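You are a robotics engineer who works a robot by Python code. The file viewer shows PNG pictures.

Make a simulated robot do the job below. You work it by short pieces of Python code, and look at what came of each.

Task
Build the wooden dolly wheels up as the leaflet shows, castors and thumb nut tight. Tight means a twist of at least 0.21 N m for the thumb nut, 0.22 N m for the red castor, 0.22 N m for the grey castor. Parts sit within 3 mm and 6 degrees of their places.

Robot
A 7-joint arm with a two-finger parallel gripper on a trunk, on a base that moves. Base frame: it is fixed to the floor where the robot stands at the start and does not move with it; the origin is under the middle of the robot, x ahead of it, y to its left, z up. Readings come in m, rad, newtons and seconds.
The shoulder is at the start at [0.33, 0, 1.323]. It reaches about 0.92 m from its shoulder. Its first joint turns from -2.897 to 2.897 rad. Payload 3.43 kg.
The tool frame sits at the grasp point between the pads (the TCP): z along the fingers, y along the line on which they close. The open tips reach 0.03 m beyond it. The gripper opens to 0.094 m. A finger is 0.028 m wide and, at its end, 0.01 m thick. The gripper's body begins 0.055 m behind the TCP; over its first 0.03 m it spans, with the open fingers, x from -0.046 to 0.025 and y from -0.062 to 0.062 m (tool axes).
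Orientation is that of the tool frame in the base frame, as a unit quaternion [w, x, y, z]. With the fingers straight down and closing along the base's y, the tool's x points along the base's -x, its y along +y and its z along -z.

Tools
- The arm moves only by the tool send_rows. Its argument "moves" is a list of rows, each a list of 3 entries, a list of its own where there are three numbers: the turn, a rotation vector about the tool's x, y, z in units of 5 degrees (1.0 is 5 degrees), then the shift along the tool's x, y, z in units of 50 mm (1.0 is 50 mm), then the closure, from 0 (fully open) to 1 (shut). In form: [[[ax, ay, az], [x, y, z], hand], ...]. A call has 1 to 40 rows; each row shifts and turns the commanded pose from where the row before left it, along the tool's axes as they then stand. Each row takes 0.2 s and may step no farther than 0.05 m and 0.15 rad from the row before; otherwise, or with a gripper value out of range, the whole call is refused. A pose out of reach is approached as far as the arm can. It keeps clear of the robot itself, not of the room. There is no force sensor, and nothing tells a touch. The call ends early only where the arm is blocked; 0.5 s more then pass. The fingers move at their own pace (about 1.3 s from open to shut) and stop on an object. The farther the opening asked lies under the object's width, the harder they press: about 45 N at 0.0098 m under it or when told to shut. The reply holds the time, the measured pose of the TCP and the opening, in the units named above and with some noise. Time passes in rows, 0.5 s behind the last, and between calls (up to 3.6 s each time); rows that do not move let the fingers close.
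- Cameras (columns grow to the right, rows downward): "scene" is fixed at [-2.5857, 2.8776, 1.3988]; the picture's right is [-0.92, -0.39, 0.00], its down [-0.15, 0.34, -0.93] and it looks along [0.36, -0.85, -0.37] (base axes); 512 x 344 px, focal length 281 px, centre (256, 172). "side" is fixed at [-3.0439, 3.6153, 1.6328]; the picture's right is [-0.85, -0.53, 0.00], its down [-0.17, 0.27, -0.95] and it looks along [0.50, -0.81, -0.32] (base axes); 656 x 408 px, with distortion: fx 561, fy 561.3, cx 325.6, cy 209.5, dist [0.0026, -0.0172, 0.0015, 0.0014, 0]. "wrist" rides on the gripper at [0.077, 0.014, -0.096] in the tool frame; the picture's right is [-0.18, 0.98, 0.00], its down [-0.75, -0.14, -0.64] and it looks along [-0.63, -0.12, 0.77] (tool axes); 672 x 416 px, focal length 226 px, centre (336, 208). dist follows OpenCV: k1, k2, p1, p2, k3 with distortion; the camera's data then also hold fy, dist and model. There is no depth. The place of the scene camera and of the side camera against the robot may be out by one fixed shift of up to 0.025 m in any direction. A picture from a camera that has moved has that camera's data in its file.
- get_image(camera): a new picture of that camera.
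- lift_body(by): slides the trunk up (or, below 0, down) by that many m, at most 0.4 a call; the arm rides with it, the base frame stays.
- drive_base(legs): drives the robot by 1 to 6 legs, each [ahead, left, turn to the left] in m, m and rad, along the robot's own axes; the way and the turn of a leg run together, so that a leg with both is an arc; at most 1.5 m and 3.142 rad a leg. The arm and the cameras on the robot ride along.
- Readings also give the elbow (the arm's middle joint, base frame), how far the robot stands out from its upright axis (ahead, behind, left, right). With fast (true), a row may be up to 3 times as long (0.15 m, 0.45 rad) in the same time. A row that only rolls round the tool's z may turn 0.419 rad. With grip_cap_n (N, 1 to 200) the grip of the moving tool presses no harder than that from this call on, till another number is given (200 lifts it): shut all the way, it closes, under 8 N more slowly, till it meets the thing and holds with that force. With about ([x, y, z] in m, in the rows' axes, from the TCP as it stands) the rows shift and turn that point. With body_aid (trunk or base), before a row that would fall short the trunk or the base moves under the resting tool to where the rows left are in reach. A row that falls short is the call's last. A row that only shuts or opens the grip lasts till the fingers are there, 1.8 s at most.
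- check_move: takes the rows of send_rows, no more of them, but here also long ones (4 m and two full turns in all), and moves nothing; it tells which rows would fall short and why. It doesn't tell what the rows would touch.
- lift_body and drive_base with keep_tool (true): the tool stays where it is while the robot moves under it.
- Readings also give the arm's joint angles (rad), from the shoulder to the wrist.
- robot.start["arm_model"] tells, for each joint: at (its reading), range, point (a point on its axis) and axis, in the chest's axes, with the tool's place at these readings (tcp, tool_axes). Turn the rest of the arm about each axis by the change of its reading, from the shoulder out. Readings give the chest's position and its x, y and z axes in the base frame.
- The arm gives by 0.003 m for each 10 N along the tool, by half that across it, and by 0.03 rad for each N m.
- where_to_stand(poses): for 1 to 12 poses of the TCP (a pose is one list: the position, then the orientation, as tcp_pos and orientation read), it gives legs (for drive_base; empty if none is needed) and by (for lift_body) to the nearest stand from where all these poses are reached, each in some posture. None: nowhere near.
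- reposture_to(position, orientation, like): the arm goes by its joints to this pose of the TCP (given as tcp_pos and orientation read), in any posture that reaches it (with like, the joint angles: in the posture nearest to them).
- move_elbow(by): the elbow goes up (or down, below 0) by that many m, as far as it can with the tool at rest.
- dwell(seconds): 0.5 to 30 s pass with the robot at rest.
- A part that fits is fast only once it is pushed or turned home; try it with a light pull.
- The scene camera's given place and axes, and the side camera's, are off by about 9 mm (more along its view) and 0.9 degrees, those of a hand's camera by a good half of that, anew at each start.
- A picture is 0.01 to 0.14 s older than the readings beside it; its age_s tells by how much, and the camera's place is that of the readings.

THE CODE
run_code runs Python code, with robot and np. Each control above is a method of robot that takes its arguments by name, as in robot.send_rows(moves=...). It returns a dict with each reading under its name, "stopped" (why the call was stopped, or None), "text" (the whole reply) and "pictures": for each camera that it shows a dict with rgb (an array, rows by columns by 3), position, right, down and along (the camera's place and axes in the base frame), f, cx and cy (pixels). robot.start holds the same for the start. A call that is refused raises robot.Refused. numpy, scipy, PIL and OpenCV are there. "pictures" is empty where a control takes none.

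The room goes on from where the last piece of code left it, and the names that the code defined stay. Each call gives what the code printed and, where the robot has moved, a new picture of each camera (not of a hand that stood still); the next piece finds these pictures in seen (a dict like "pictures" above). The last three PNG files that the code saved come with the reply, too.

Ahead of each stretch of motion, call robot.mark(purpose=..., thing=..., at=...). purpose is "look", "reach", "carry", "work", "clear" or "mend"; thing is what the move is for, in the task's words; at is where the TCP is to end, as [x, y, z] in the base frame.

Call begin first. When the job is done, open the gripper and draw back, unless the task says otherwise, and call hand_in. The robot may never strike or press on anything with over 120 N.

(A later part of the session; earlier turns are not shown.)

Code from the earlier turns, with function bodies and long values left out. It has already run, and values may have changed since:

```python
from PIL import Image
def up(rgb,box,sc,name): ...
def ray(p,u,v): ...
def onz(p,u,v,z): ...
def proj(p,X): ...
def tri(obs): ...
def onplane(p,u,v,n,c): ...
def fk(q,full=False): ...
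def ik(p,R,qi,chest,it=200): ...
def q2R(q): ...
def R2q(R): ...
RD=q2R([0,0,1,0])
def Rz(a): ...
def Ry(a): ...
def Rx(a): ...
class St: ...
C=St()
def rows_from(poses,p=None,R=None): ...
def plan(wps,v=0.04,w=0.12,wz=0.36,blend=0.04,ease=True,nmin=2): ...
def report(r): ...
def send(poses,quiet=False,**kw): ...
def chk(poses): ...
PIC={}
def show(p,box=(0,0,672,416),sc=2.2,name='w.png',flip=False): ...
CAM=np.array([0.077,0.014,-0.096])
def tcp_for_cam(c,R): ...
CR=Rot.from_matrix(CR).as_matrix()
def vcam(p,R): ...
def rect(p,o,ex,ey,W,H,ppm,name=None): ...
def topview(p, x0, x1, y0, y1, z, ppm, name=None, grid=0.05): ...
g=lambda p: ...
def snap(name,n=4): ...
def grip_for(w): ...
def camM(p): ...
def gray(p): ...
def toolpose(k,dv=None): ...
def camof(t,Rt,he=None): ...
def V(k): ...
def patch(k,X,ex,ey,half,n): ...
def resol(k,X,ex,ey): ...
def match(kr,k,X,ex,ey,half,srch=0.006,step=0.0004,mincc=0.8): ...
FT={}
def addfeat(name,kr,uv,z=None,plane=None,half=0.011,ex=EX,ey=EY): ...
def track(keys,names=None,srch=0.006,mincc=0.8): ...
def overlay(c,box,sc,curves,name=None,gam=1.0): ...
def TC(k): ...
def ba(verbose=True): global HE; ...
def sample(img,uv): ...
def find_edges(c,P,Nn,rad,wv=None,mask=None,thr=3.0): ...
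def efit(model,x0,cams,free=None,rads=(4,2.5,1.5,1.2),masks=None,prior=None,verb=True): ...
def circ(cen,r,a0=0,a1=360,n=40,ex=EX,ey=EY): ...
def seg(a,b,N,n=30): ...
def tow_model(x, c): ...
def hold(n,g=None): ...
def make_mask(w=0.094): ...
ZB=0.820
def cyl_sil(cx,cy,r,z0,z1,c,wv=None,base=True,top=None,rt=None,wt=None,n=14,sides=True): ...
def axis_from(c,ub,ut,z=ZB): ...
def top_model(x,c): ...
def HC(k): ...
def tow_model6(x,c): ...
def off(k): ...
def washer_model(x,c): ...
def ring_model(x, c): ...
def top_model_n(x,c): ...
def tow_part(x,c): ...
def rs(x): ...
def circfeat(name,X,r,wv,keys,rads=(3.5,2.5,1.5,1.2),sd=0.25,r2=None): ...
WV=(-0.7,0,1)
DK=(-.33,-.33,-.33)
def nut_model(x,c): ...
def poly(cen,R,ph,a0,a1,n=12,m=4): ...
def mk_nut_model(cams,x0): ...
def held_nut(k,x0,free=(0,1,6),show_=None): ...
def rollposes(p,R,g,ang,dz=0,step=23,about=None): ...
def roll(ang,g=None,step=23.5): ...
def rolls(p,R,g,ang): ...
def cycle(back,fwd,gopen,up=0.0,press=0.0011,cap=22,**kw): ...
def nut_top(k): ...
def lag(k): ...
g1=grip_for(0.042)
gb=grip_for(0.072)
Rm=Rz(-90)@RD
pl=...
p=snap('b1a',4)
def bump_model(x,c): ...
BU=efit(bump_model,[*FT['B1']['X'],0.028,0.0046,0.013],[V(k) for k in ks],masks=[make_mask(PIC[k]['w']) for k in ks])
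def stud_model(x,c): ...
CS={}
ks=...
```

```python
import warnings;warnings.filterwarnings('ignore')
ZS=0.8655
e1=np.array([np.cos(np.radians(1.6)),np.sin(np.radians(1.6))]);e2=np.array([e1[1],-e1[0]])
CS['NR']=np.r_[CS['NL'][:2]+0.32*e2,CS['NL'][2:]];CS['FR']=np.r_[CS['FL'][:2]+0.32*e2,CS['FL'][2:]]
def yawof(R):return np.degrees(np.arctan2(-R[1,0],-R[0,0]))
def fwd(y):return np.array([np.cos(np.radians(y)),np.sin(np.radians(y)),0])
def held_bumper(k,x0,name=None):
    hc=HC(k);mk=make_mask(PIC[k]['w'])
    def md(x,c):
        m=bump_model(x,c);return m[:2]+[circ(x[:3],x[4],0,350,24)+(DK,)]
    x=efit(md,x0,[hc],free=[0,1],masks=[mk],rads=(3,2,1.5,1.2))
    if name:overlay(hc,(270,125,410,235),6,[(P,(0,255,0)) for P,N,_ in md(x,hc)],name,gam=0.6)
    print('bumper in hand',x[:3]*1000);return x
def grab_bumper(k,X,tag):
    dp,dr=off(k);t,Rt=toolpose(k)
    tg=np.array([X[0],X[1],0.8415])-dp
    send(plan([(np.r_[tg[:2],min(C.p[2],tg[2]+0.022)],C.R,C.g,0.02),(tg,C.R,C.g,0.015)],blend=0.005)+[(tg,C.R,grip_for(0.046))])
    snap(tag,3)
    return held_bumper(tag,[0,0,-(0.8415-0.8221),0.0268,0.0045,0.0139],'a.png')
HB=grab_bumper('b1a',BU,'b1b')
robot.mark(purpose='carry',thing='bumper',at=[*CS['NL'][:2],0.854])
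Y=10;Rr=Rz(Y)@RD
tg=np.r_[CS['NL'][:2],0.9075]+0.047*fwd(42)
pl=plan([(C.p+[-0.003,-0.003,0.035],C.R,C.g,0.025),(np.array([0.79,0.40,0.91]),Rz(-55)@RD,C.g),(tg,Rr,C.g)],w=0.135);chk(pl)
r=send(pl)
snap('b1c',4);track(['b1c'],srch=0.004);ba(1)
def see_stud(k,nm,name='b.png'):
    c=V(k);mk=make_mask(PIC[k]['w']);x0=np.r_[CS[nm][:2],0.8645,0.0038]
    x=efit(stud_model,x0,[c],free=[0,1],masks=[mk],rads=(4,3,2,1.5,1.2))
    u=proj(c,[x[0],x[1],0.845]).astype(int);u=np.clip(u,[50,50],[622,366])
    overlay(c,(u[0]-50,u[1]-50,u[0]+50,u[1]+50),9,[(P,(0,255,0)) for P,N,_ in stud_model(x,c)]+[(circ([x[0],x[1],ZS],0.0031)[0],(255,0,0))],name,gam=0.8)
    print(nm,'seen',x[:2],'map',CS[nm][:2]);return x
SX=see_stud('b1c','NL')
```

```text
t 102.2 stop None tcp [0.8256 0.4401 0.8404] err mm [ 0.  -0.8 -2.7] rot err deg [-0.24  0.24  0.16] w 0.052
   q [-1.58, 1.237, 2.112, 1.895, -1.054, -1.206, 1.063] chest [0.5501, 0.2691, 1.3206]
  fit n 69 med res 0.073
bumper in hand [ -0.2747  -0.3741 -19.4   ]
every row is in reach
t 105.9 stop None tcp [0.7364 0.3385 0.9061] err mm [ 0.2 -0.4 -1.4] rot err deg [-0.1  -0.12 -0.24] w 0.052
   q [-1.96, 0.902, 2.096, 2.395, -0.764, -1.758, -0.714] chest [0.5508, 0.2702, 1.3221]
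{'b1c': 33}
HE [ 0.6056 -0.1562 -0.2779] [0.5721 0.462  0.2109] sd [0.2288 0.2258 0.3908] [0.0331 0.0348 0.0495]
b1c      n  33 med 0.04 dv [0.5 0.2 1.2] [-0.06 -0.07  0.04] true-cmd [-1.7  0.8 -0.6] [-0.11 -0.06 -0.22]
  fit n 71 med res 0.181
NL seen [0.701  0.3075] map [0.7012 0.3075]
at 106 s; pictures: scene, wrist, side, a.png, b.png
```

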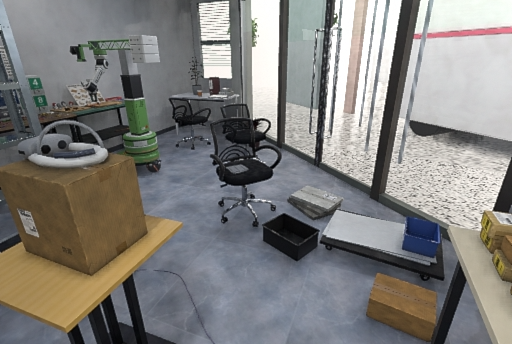

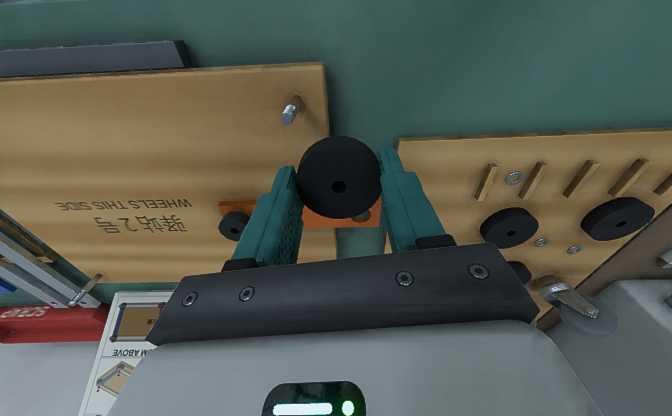

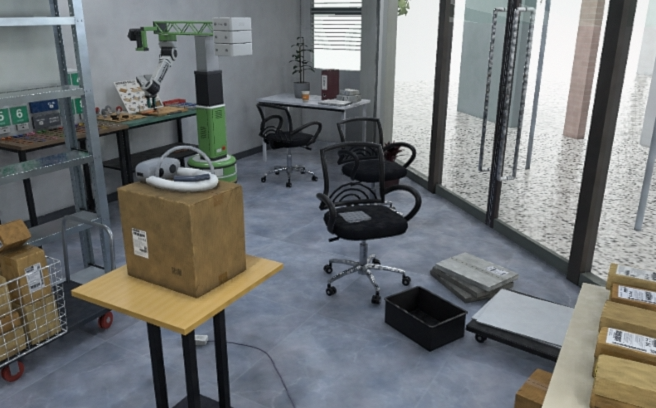

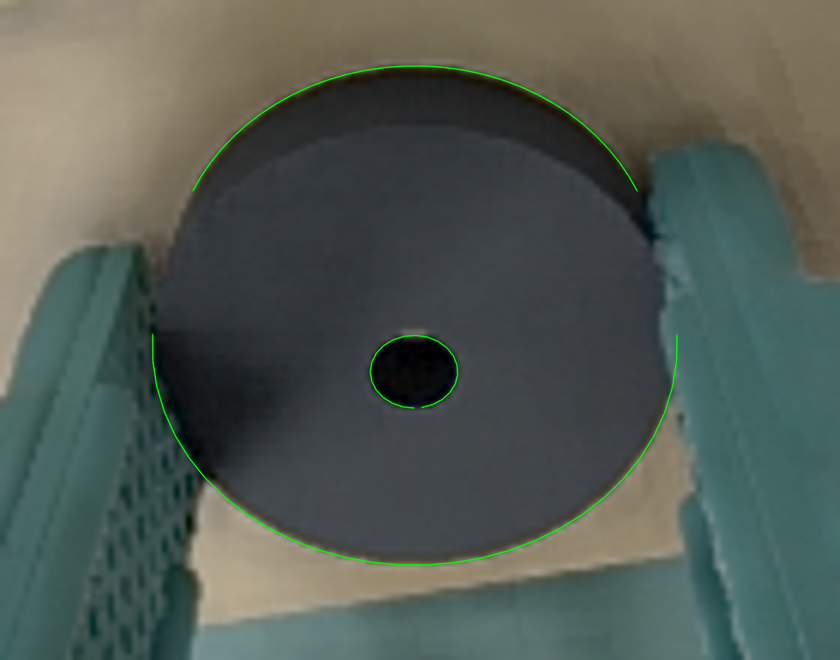

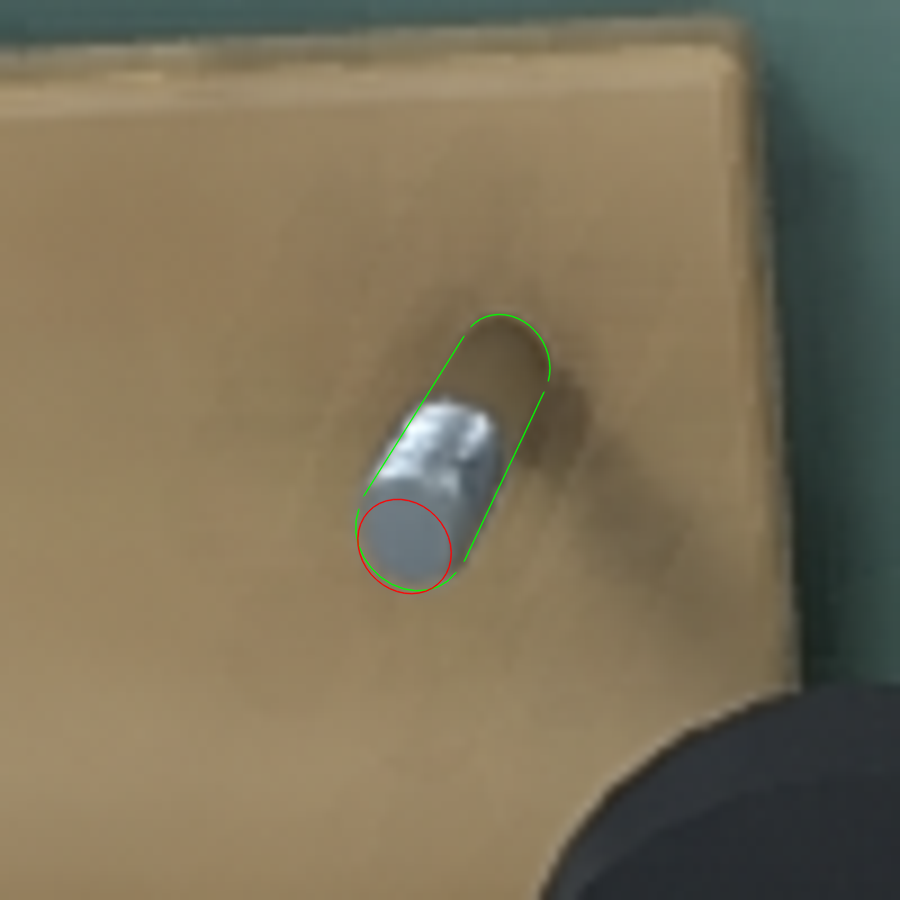

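```python
def zerr():
    x=robot.get_image(camera='wrist')['pictures']['wrist'];M=camM(x);t=x['position']-(M@CR.T)@CAM
    return (t[2]+C.last['tcp_pos'][2])/2-C.p[2]
def insert(k,S,hloc,ztop,zend,lead=0.005,v=0.012):
    """hloc: the part's lower face centre in the upright tool frame; zend: where that face ends"""
    t,Rt=toolpose(k);hb=t+Rt@RD.T@np.array(hloc);d=np.r_[S[0]-hb[0],S[1]-hb[1],0];gap=hb[2]-ztop
    z0=zerr();print('shift',d*1000,'gap',round(gap*1000,1),'z0',round(z0*1000,1))
    a=C.p+d;zc=C.p[2]
    b=a-[0,0,max(gap-0.003,0)]
    pl=plan([(b,C.R,C.g,0.016)])
    n=3
    for u in np.arange(1,n+1)/n:pl.append((b+u*(a-[0,0,gap+lead]-b),C.R,C.g))
    send(pl);z1=zerr();print('z err after lead',round(z1*1000,1))
    if z1-z0>0.0027:print('BLOCKED');return False
    send(plan([(np.r_[a[:2],zc-(hb[2]-zend)],C.R,C.g,v)]));print('z err at end',round(zerr()*1000,1))
    return True
HB=held_bumper('b1c',HB)
ok=insert('b1c',SX,[HB[0],HB[1],HB[2]-0.0139],ZS,ZB+0.0004)
snap('b1d',3);overlay(HC('b1d'),(250,100,430,250),5,[],'a.png',gam=0.7);
```

```text
fit n 66 med res 0.109
bumper in hand [ -0.2786  -0.3456 -19.4   ]
shift [-33.2562 -31.7002   0.    ] gap 8.1 z0 -1.6
t 107.8 stop None tcp [0.7031 0.3065 0.893 ] err mm [ 0.2 -0.7 -1.4] rot err deg [-0.11 -0.01  0.33] w 0.052
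   q [-1.943, 0.942, 2.258, 2.457, -0.684, -1.7, -0.864] chest [0.5509, 0.2702, 1.3218]
z err after lead -1.7
t 109.2 stop None tcp [0.7036 0.306  0.8527] err mm [ 0.7 -1.2 -1.6] rot err deg [-0.1  -0.12  0.33] w 0.052
   q [-1.95, 0.942, 2.346, 2.365, -0.616, -1.59, -0.848] chest [0.5508, 0.2702, 1.3219]
z err at end -1.3
at 109 s; pictures: scene, wrist, side, a.png
```

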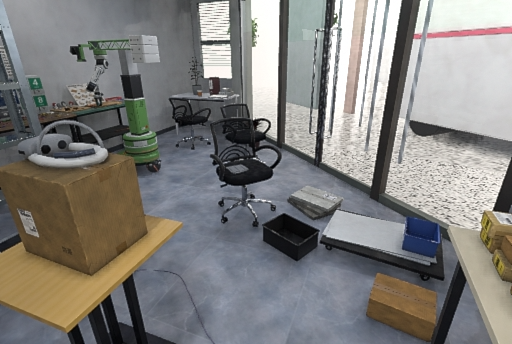

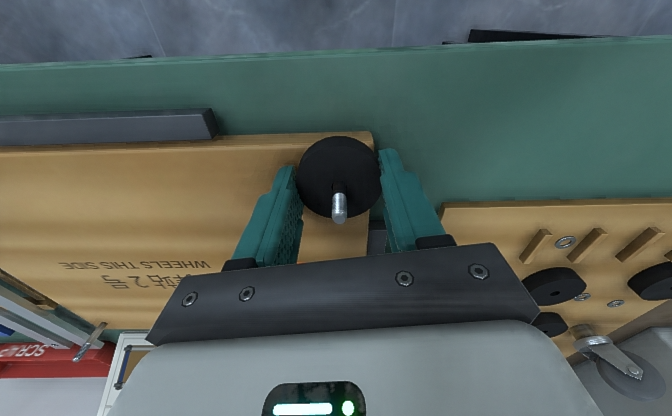

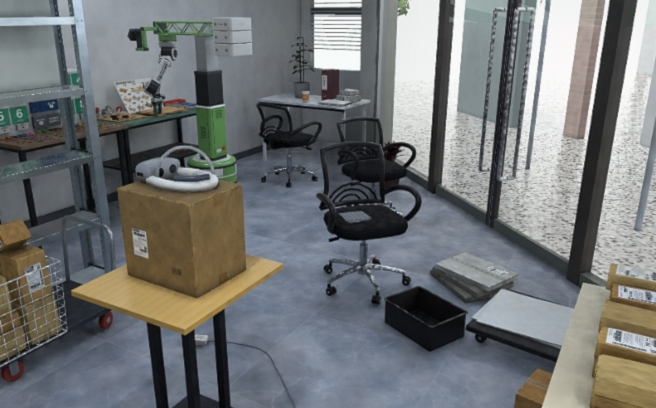

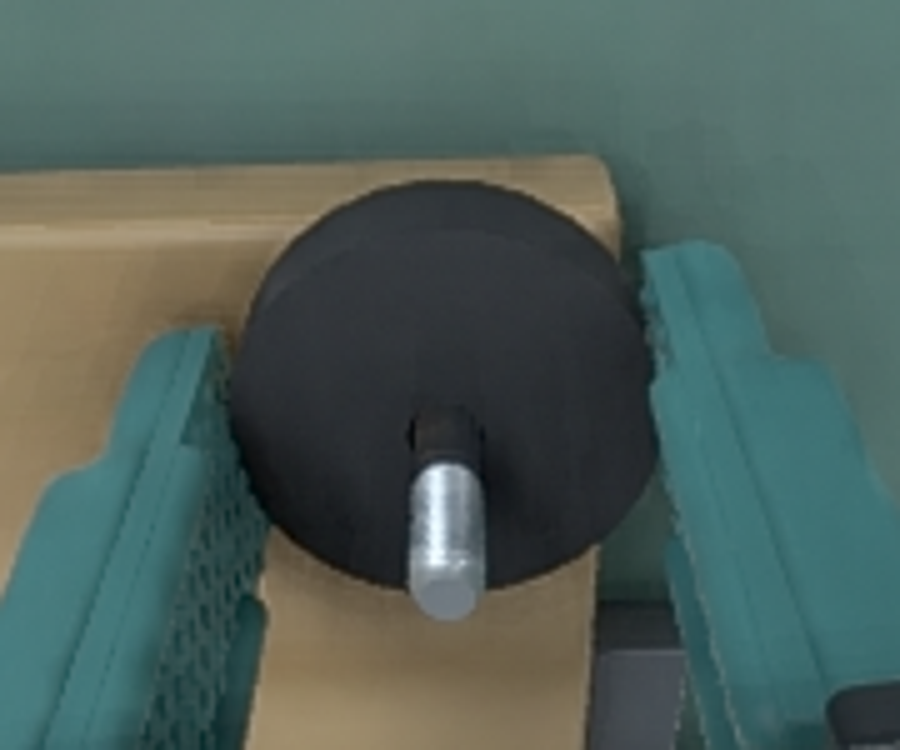

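```python
def fit_bumper(X,ks):
    x=np.array([X[0],X[1],0.8221,0.0268,0.0045,0.0139])
    md=lambda x,c:bump_model(x,c)[:2]
    x=efit(md,x,[V(k) for k in ks],free=[0,1],masks=[make_mask(PIC[k].get('w',0.094)) for k in ks],rads=(5,3,2,1.5));return x
B2=fit_bumper([0.845,0.538],['b1c','n1','ov1']);B3=fit_bumper([0.831,0.65],['b1c','ov1']);B4=fit_bumper([0.94,0.583],['w1a','ov1']);print(B2,B3,B4)
for nm,x in (('B2',B2),('B3',B3),('B4',B4)):FT[nm]['X']=x[:3].copy()
circfeat('B2',None,0.0045,DK,['b1c','n1','n2','ov1']);circfeat('B3',None,0.0045,DK,['b1c','ov1']);circfeat('B4',None,0.0045,DK,['w1a','ov1'])
circfeat('W2',None,0.008,WV,['b1a','b1c']);circfeat('W3',None,0.008,WV,['b1c','n1']);circfeat('W4',None,0.008,WV,['b1c'])
ba(False)
def release(thing,w):
    robot.mark(purpose='clear',thing=thing,at=list(C.p+[0,0,0.05]))
    send(hold(1,grip_for(w)),quiet=True)
release('bumper',0.066)
robot.mark(purpose='reach',thing='bumper',at=[B2[0],B2[1],0.8415])
Rr=Rz(10)@RD;dp=np.array([-0.001,0.0005,-0.0015])
pl=plan([(C.p+[0,0.0,0.052],C.R,C.g,0.028),(np.array([0.80,0.46,0.905]),Rr,gb),(np.r_[B2[:2],0.878]-dp,Rr,gb,0.03)],blend=0.02)
r=send(pl)
snap('b2a',4);circfeat('B2',None,0.0045,DK,['b2a'])
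for n in ('W2','W3','W4','W5'):circfeat(n,None,0.008,WV,['b2a'])
track(['b2a'],srch=0.004);ba(1)
B2=fit_bumper(FT['B2']['X'],['b2a']);print(B2)
```

```text
fit n 152 med res 0.143
  fit n 120 med res 0.143
  fit n 88 med res 0.101
[0.8439 0.5332 0.8221 0.0268 0.0045 0.0139] [0.8298 0.6435 0.8221 0.0268 0.0045 0.0139] [0.9391 0.576  0.8221 0.0268 0.0045 0.0139]
   B2 b1c [843.4 532.7   4.3] 1.0 
   B2 n1 [843.9 533.2   4.4] 1.0 
   B2 n2 [846.  531.8   4.4] 1.0 
   B2 ov1 [844.  533.1   4.4] 1.0 
   B3 b1c [829.5 643.1   4.4] 1.0 
   B3 ov1 [830.2 643.9   4.2] 1.0 
   W2 b1a [779.3 512.9   7.9] 1.0 
   W2 b1c [778.4 512.    7.7] 1.0 
   W3 b1c [875.5 594.    7.9] 1.0 
   W4 b1c [889.1 643.3   7.6] 0.79 
HE [ 0.6356 -0.1626 -0.2991] [0.5669 0.4645 0.211 ] sd [0.2269 0.2238 0.3871] [0.0316 0.0341 0.0486]
t 112.5 stop None tcp [0.8441 0.5331 0.879 ] err mm [-0.8  0.4 -0.5] rot err deg [-0.36  0.2   0.21] w 0.0723
   q [-1.772, 1.061, 1.787, 1.766, -1.035, -1.485, -0.255] chest [0.5493, 0.2706, 1.3191]
   B2 b2a [843.3 533.4   4.6] 1.0 
   W2 b2a [778.9 513.5   7.9] 1.0 
{'b2a': 29}
HE [ 0.6244 -0.1636 -0.3038] [0.5669 0.4674 0.2063] sd [0.2218 0.2183 0.3859] [0.0298 0.0331 0.0467]
b2a      n  31 med 0.02 dv [ 0.2 -0.   1. ] [-0.01 -0.01  0.06] true-cmd [-2.2  1.5 -0.3] [-0.37  0.16  0.19]
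  fit n 60 med res 0.07
[0.8438 0.5335 0.8221 0.0268 0.0045 0.0139]
at 113 s; pictures: scene, wrist, side
```

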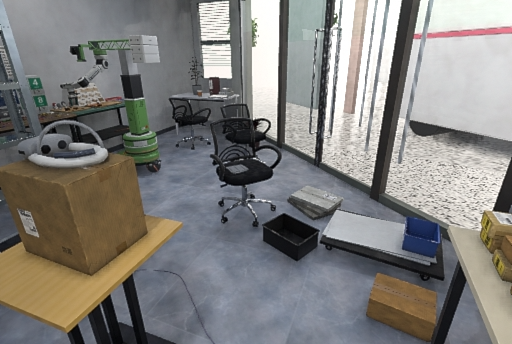

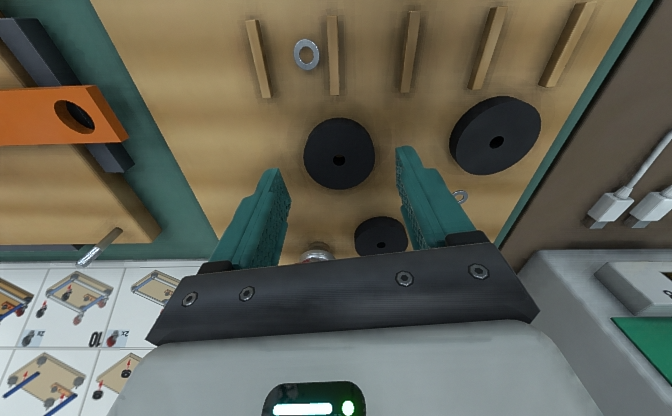

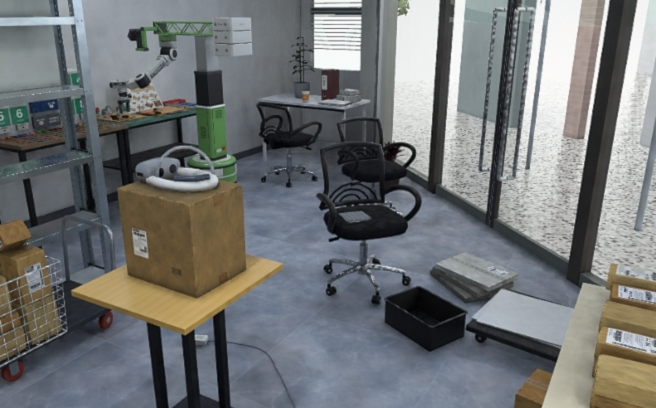

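```python
circfeat('B3',None,0.0045,DK,['b2a']);circfeat('B4',None,0.0045,DK,['b2a'])
HB=grab_bumper('b2a',B2,'b2b')
robot.mark(purpose='carry',thing='bumper',at=[*CS['NR'][:2],0.854])
Rr=Rz(32)@RD
tg=np.r_[CS['NR'][:2],0.9075]+0.048*fwd(66)
pl=plan([(C.p+[-0.002,-0.005,0.04],C.R,C.g,0.025),(np.array([0.825,0.43,0.912]),Rz(14)@RD,C.g),(np.array([0.78,0.17,0.912]),Rz(27)@RD,C.g),(tg,Rr,C.g)],v=0.045);chk(pl)
r=send(pl)
snap('b2c',4);track(['b2c'],srch=0.004);ba(1)
HB=held_bumper('b2c',HB)
SX=see_stud('b2c','NR')
```

```text
B3 b2a [830.2 644.5   4.5] 1.0 
   B4 b2a [938.6 576.    4.4] 1.0 
t 114.5 stop None tcp [0.8462 0.5306 0.8396] err mm [ 0.2 -1.4 -2.2] rot err deg [-0.36  0.2   0.21] w 0.0507
   q [-1.765, 1.009, 1.827, 1.689, -0.981, -1.422, -0.223] chest [0.5493, 0.2706, 1.3191]
  fit n 66 med res 0.233
bumper in hand [ -0.2141  -0.4624 -19.4   ]
every row is in reach
t 118.0 stop None tcp [0.7317 0.0299 0.9072] err mm [ 2.  -1.5 -0.3] rot err deg [-0.14  0.08  0.05] w 0.0507
   q [-0.419, 0.855, 1.805, 2.128, -0.848, -1.768, -2.279] chest [0.5494, 0.2704, 1.3194]
{'b2c': 3}
HE [ 0.6251 -0.1672 -0.3041] [0.5668 0.4669 0.207 ] sd [0.2207 0.2171 0.385 ] [0.0295 0.033  0.0461]
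b2c      n   3 med 0.08 dv [ 0.  -0.1  0.2] [-0.01 -0.01  0.  ] true-cmd [ 0.3 -0.6 -1.2] [-0.13 -0.11 -0.11]
  fit n 66 med res 0.288
bumper in hand [ -0.162   -0.4907 -19.4   ]
  fit n 55 med res 0.118
NR seen [ 0.7105 -0.0125] map [ 0.7102 -0.0124]
at 118 s; pictures: scene, wrist, side, a.png, b.png
```

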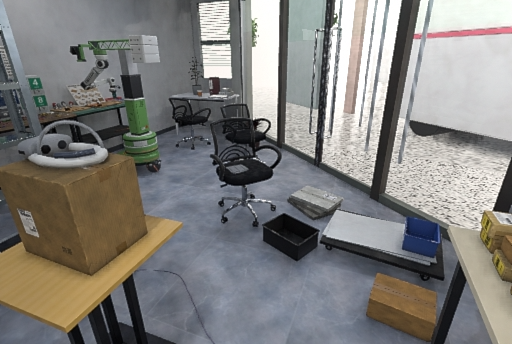

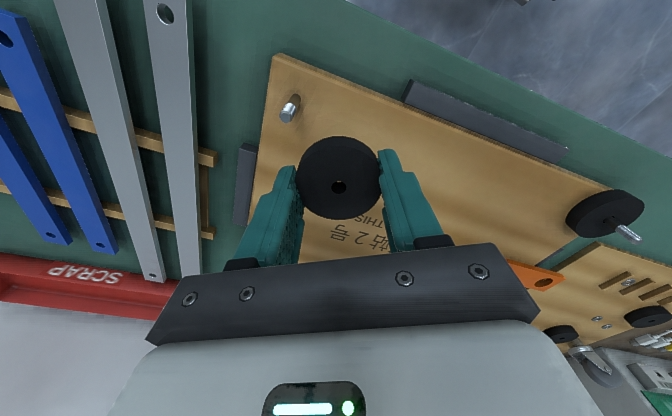

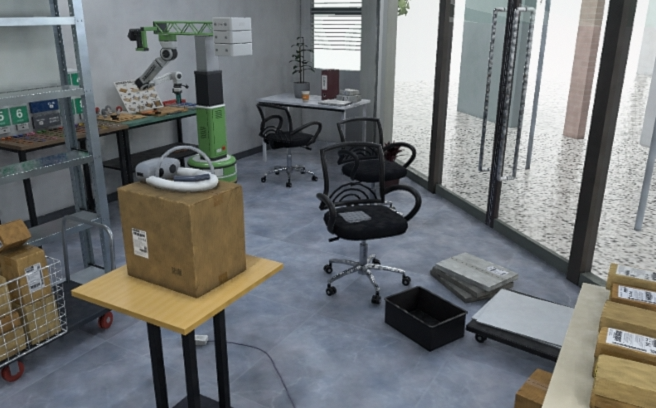

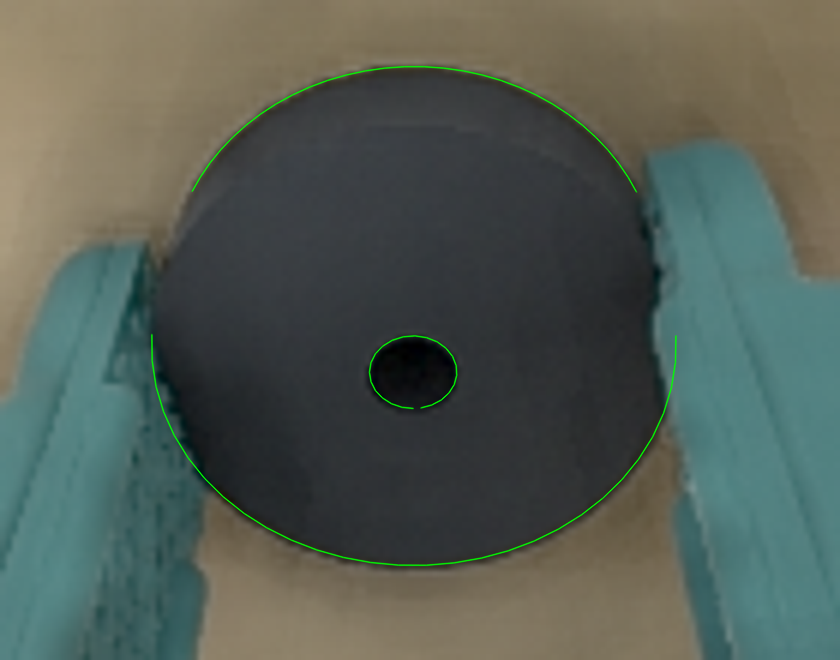

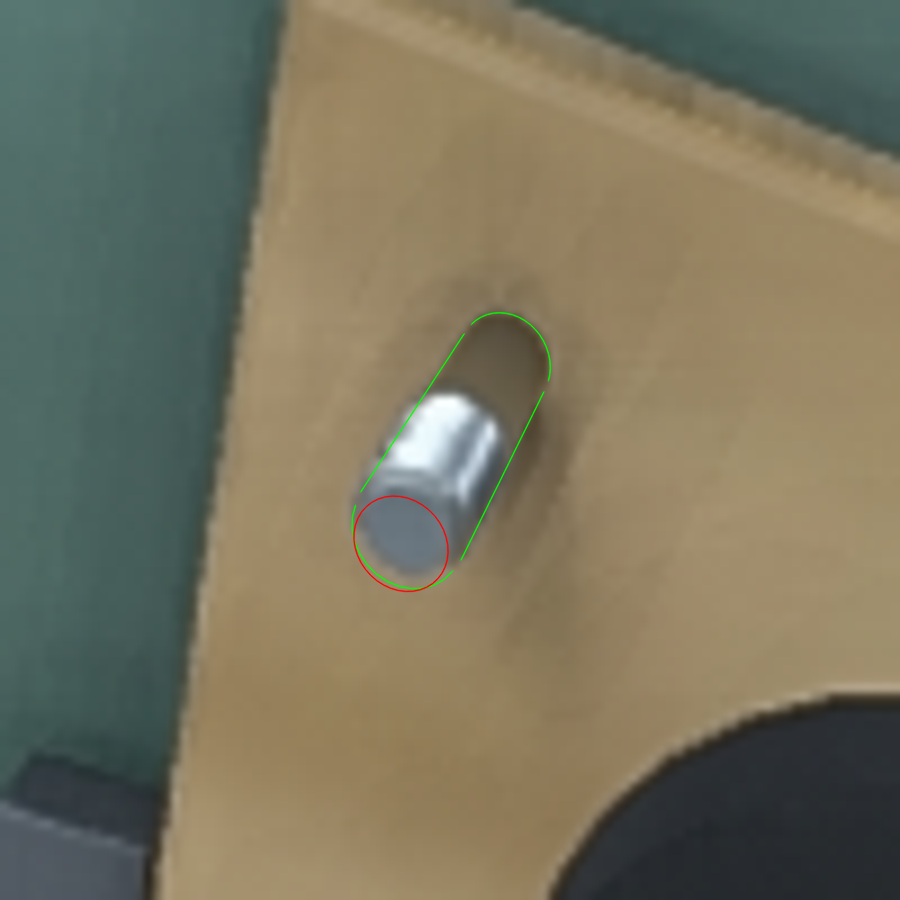

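```python
ZS=0.8645
ok=insert('b2c',SX,[HB[0],HB[1],HB[2]-0.0139],ZS,ZB+0.0004)
snap('b2d',3);overlay(HC('b2d'),(250,100,430,250),4,[],'a.png',gam=0.7);
```

```text
shift [-19.7447 -42.7398   0.    ] gap 8.5 z0 -0.9
t 120.1 stop None tcp [ 0.711  -0.0126  0.8939] err mm [ 1.  -1.3 -0.1] rot err deg [-0.14  0.08 -0.2 ] w 0.0507
   q [-0.264, 0.792, 1.745, 2.039, -0.798, -1.777, -2.32] chest [0.5497, 0.2705, 1.3212]
z err after lead 0.1
t 121.4 stop None tcp [ 0.7104 -0.012   0.8541] err mm [ 0.4 -0.7 -0.8] rot err deg [-0.14  0.08 -0.2 ] w 0.0507
   q [-0.293, 0.768, 1.82, 1.963, -0.744, -1.686, -2.283] chest [0.5502, 0.2705, 1.3214]
z err at end -0.9
at 121 s; pictures: scene, wrist, side, a.png
```

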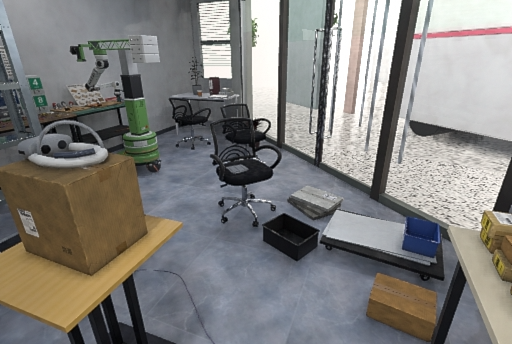

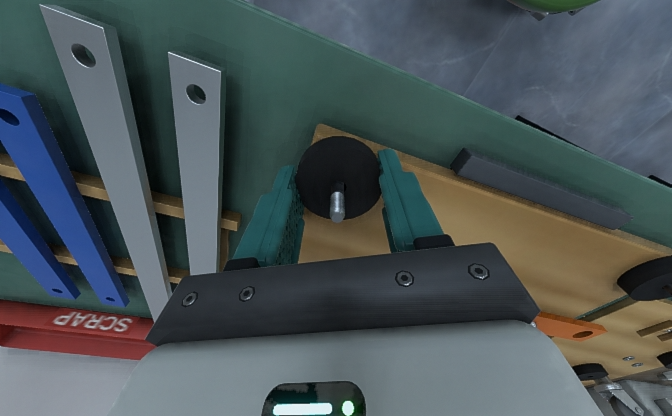

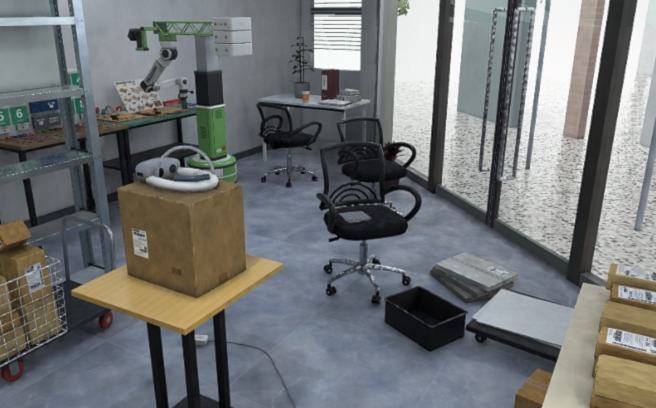

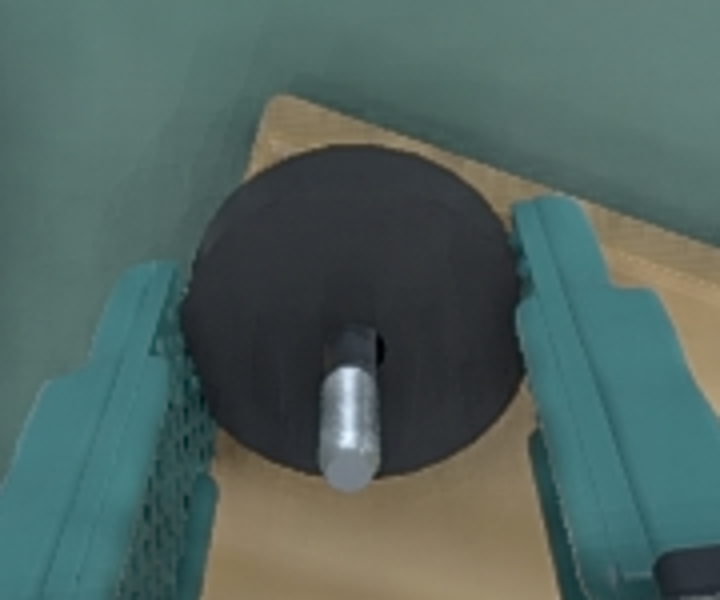

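```python
release('bumper',0.066)
B3=FT['B3']['X'];B3=np.r_[0.8302,0.644]
robot.mark(purpose='reach',thing='bumper',at=[B3[0],B3[1],0.8415])
Rr=Rz(8)@RD;dp=np.array([-0.002,0.0015,-0.0005])
pl=plan([(C.p+[0,0.0,0.052],C.R,C.g,0.028),(np.array([0.79,0.25,0.92]),Rz(20)@RD,gb),(np.array([0.825,0.57,0.905]),Rr,gb),(np.r_[B3[:2],0.878]-dp,Rr,gb,0.03)],blend=0.02,v=0.047)
r=send(pl)
snap('b3a',4);circfeat('B3',None,0.0045,DK,['b3a'])
for n in ('W2','W3','W4','W5'):circfeat(n,None,0.008,WV,['b3a'])
track(['b3a'],srch=0.004);ba(1)
B3=fit_bumper(B3,['b3a']);print(B3)
show(PIC['b3a'],sc=1.6)
HB=grab_bumper('b3a',B3,'b3b')
robot.mark(purpose='carry',thing='bumper',at=[*CS['FR'][:2],0.854])
Rr=Rz(70)@RD
tg=np.r_[CS['FR'][:2],0.9065]+0.046*fwd(100)
pl=plan([(C.p+[0,-0.005,0.04],C.R,C.g,0.025),(np.array([0.835,0.54,0.915]),Rz(15)@RD,C.g),(np.array([0.87,0.25,0.915]),Rz(48)@RD,C.g),(tg,Rr,C.g)],v=0.047);chk(pl)
r=send(pl)
snap('b3c',4);track(['b3c'],srch=0.004);ba(1)
HB=held_bumper('b3c',HB)
SX=see_stud('b3c','FR')
```

```text
t 126.4 stop None tcp [0.8319 0.6421 0.8767] err mm [-0.3 -0.4 -1.8] rot err deg [-0.47  0.08  0.15] w 0.0717
   q [-1.662, 1.436, 2.101, 1.477, -1.48, -1.037, -0.017] chest [0.5493, 0.2711, 1.3217]
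   B3 b3a [830.7 643.1   4.6] 1.0 
   W2 b3a [780.  512.8   7.9] 1.0 
   W4 b3a [889.8 641.    8.1] 1.0 
{'b3a': 28}
HE [ 0.6557 -0.131  -0.3258] [0.5694 0.4683 0.2209] sd [0.2164 0.2128 0.3837] [0.0277 0.0321 0.044 ]
b3a      n  31 med 0.03 dv [-0.7  0.6  0.4] [-0.02 -0.   -0.  ] true-cmd [-2.2  1.1 -2.2] [-0.48  0.02  0.16]
  fit n 60 med res 0.12
[0.83   0.6437 0.8221 0.0268 0.0045 0.0139]
t 128.4 stop None tcp [0.8312 0.6411 0.8421] err mm [-1.  -1.5 -1.6] rot err deg [-0.36  0.2   0.15] w 0.0508
   q [-1.635, 1.382, 2.135, 1.407, -1.459, -0.993, 0.002] chest [0.5493, 0.2711, 1.3214]
  fit n 66 med res 0.261
bumper in hand [ -1.1543  -0.2244 -19.4   ]
every row is in reach
t 132.2 stop None tcp [0.9222 0.0394 0.9065] err mm [-0.2  0.3  0. ] rot err deg [-0.09 -0.07  0.05] w 0.0507
   q [-0.417, 1.011, 1.604, 1.674, -1.009, -1.593, -2.48] chest [0.5494, 0.2709, 1.3218]
{'b3c': 29}
HE [ 0.651  -0.1366 -0.3348] [0.568  0.4679 0.2287] sd [0.2114 0.2113 0.3821] [0.027  0.0306 0.0431]
b3c      n  29 med 0.03 dv [ 0.5 -0.2  0.3] [ 0.   -0.   -0.07] true-cmd [-1.   1.1 -0.2] [-0.07 -0.05 -0.05]
  fit n 66 med res 0.266
bumper in hand [ -1.0683  -0.2444 -19.4   ]
  fit n 66 med res 0.147
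FR seen [ 0.9304 -0.0064] map [ 0.9304 -0.0062]
at 132 s; pictures: scene, wrist, side, w.png, a.png, b.png
```

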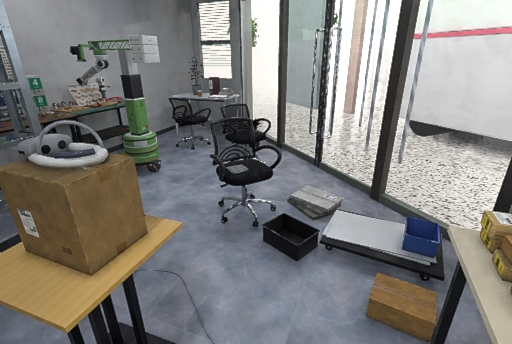

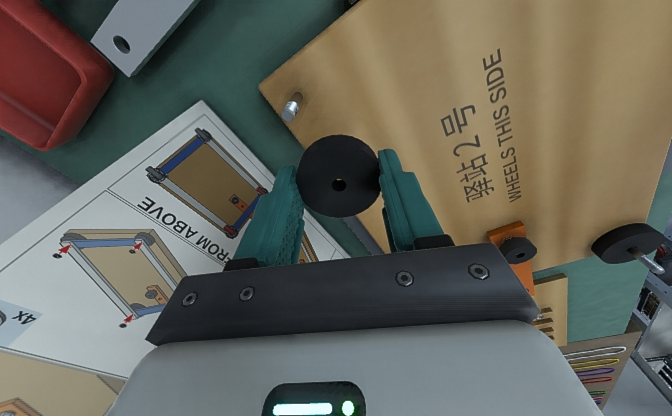

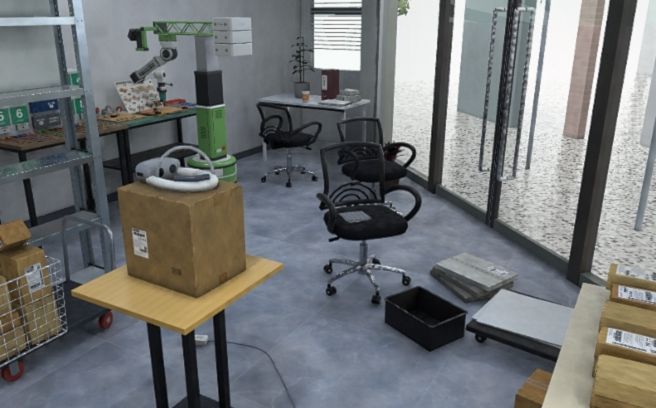

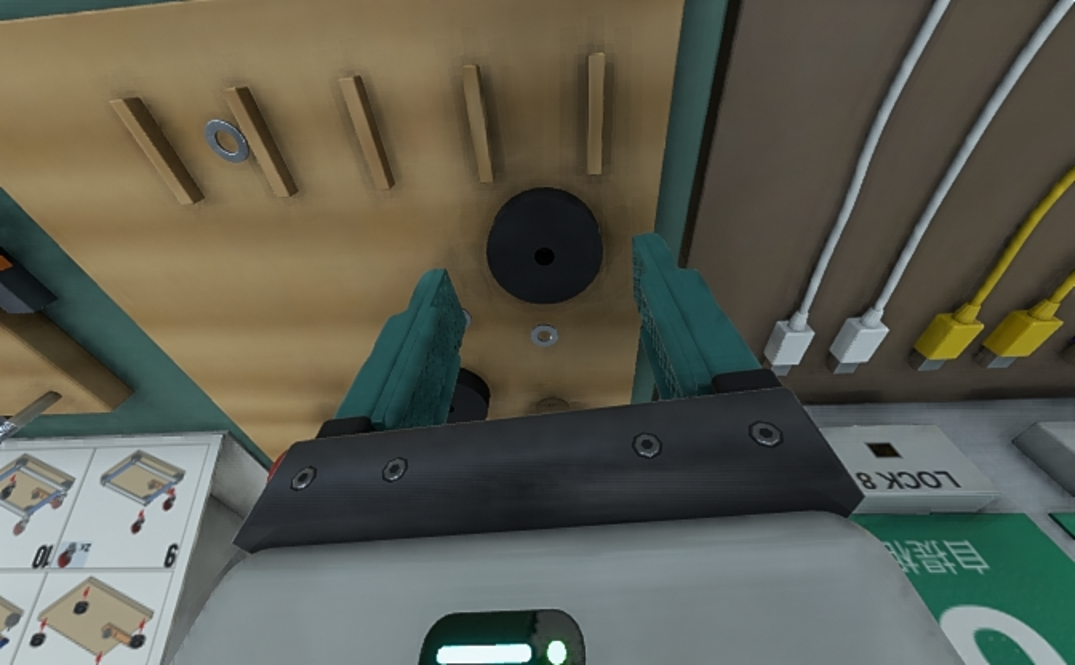

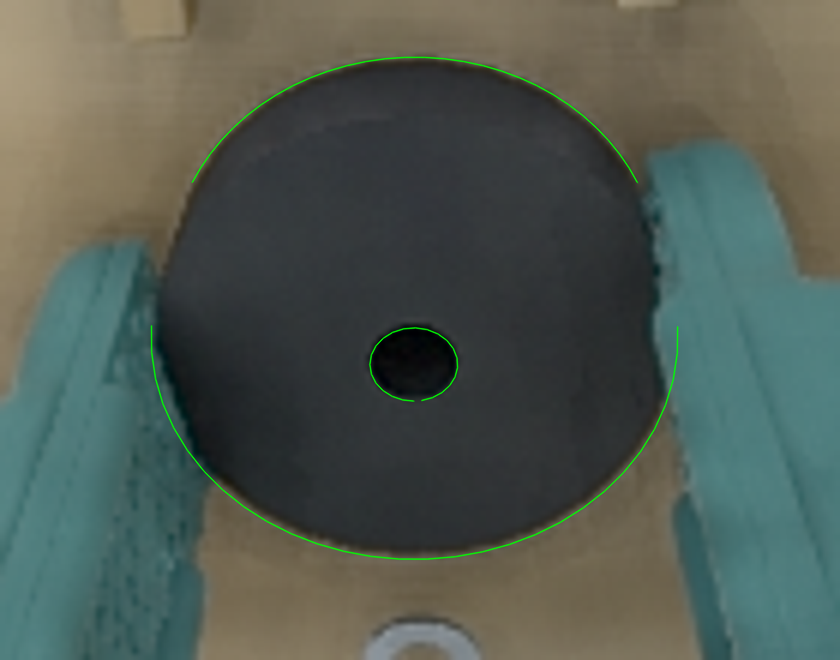

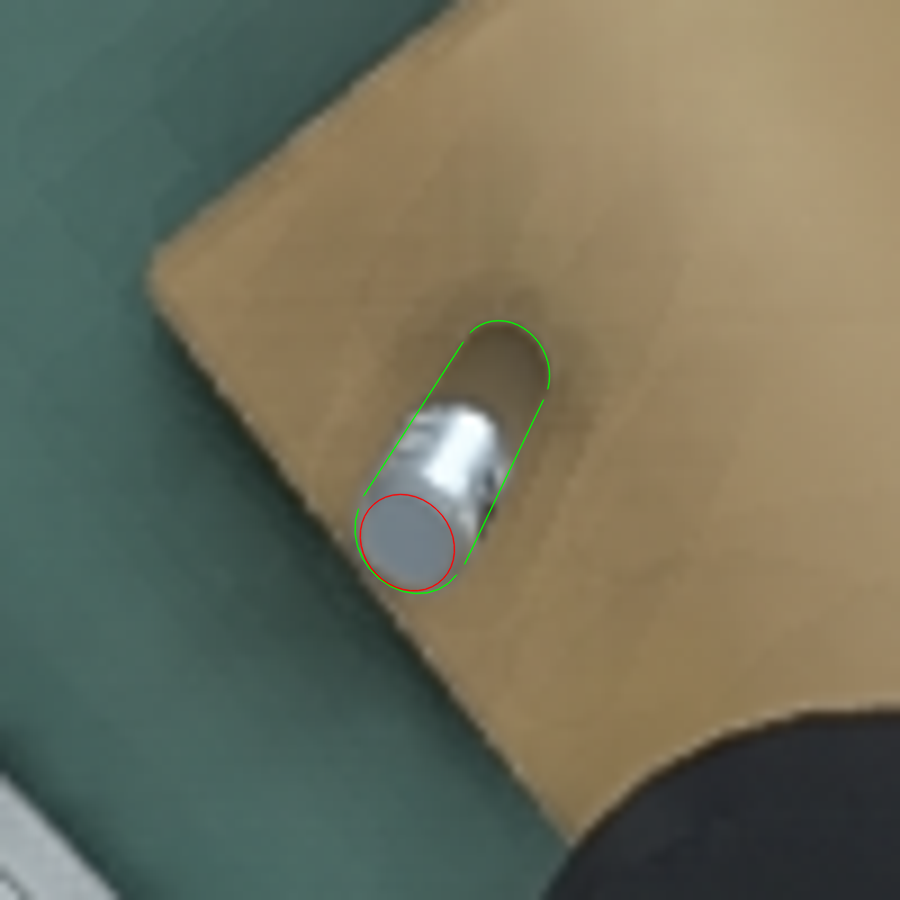

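```python
ok=insert('b3c',SX,[HB[0],HB[1],HB[2]-0.0139],ZS,ZB+0.0004)
snap('b3d',3);a=overlay(HC('b3d'),(250,100,430,250),4,[],gam=0.7)
ims=[overlay(V('b1c'),(520,255,640,355),6,[],gam=0.7),overlay(V('n7'),(0,195,120,315),5,[],gam=0.7)]
Image.fromarray(np.hstack([a]+ims[:1])).save('a.png')
ims=[overlay(V('n8'),(0,250,150,400),5,[],gam=0.7),overlay(V('w1c'),(0,255,180,405),5,[],gam=0.7)]
Image.fromarray(np.hstack(ims)).save('b.png')
overlay(V('ov1'),(420,90,550,180),11,[],'c.png',gam=0.7);
```

```text
shift [  9.1315 -45.542    0.    ] gap 8.5 z0 -0.2
t 134.1 stop None tcp [ 0.9305 -0.0081  0.8925] err mm [-1.  -1.6 -0.5] rot err deg [-0.12 -0.23 -0.04] w 0.0507
   q [-0.265, 1.002, 1.553, 1.527, -1.0, -1.559, -2.478] chest [0.5494, 0.2709, 1.3214]
z err after lead -0.0
t 135.4 stop None tcp [ 0.9321 -0.007   0.8546] err mm [ 0.6 -0.5  0.7] rot err deg [-0.09 -0.07 -0.04] w 0.0507
   q [-0.258, 0.958, 1.587, 1.454, -0.963, -1.487, -2.445] chest [0.5493, 0.271, 1.322]
z err at end 1.7
at 135 s; pictures: scene, wrist, side, a.png, b.png, c.png
```

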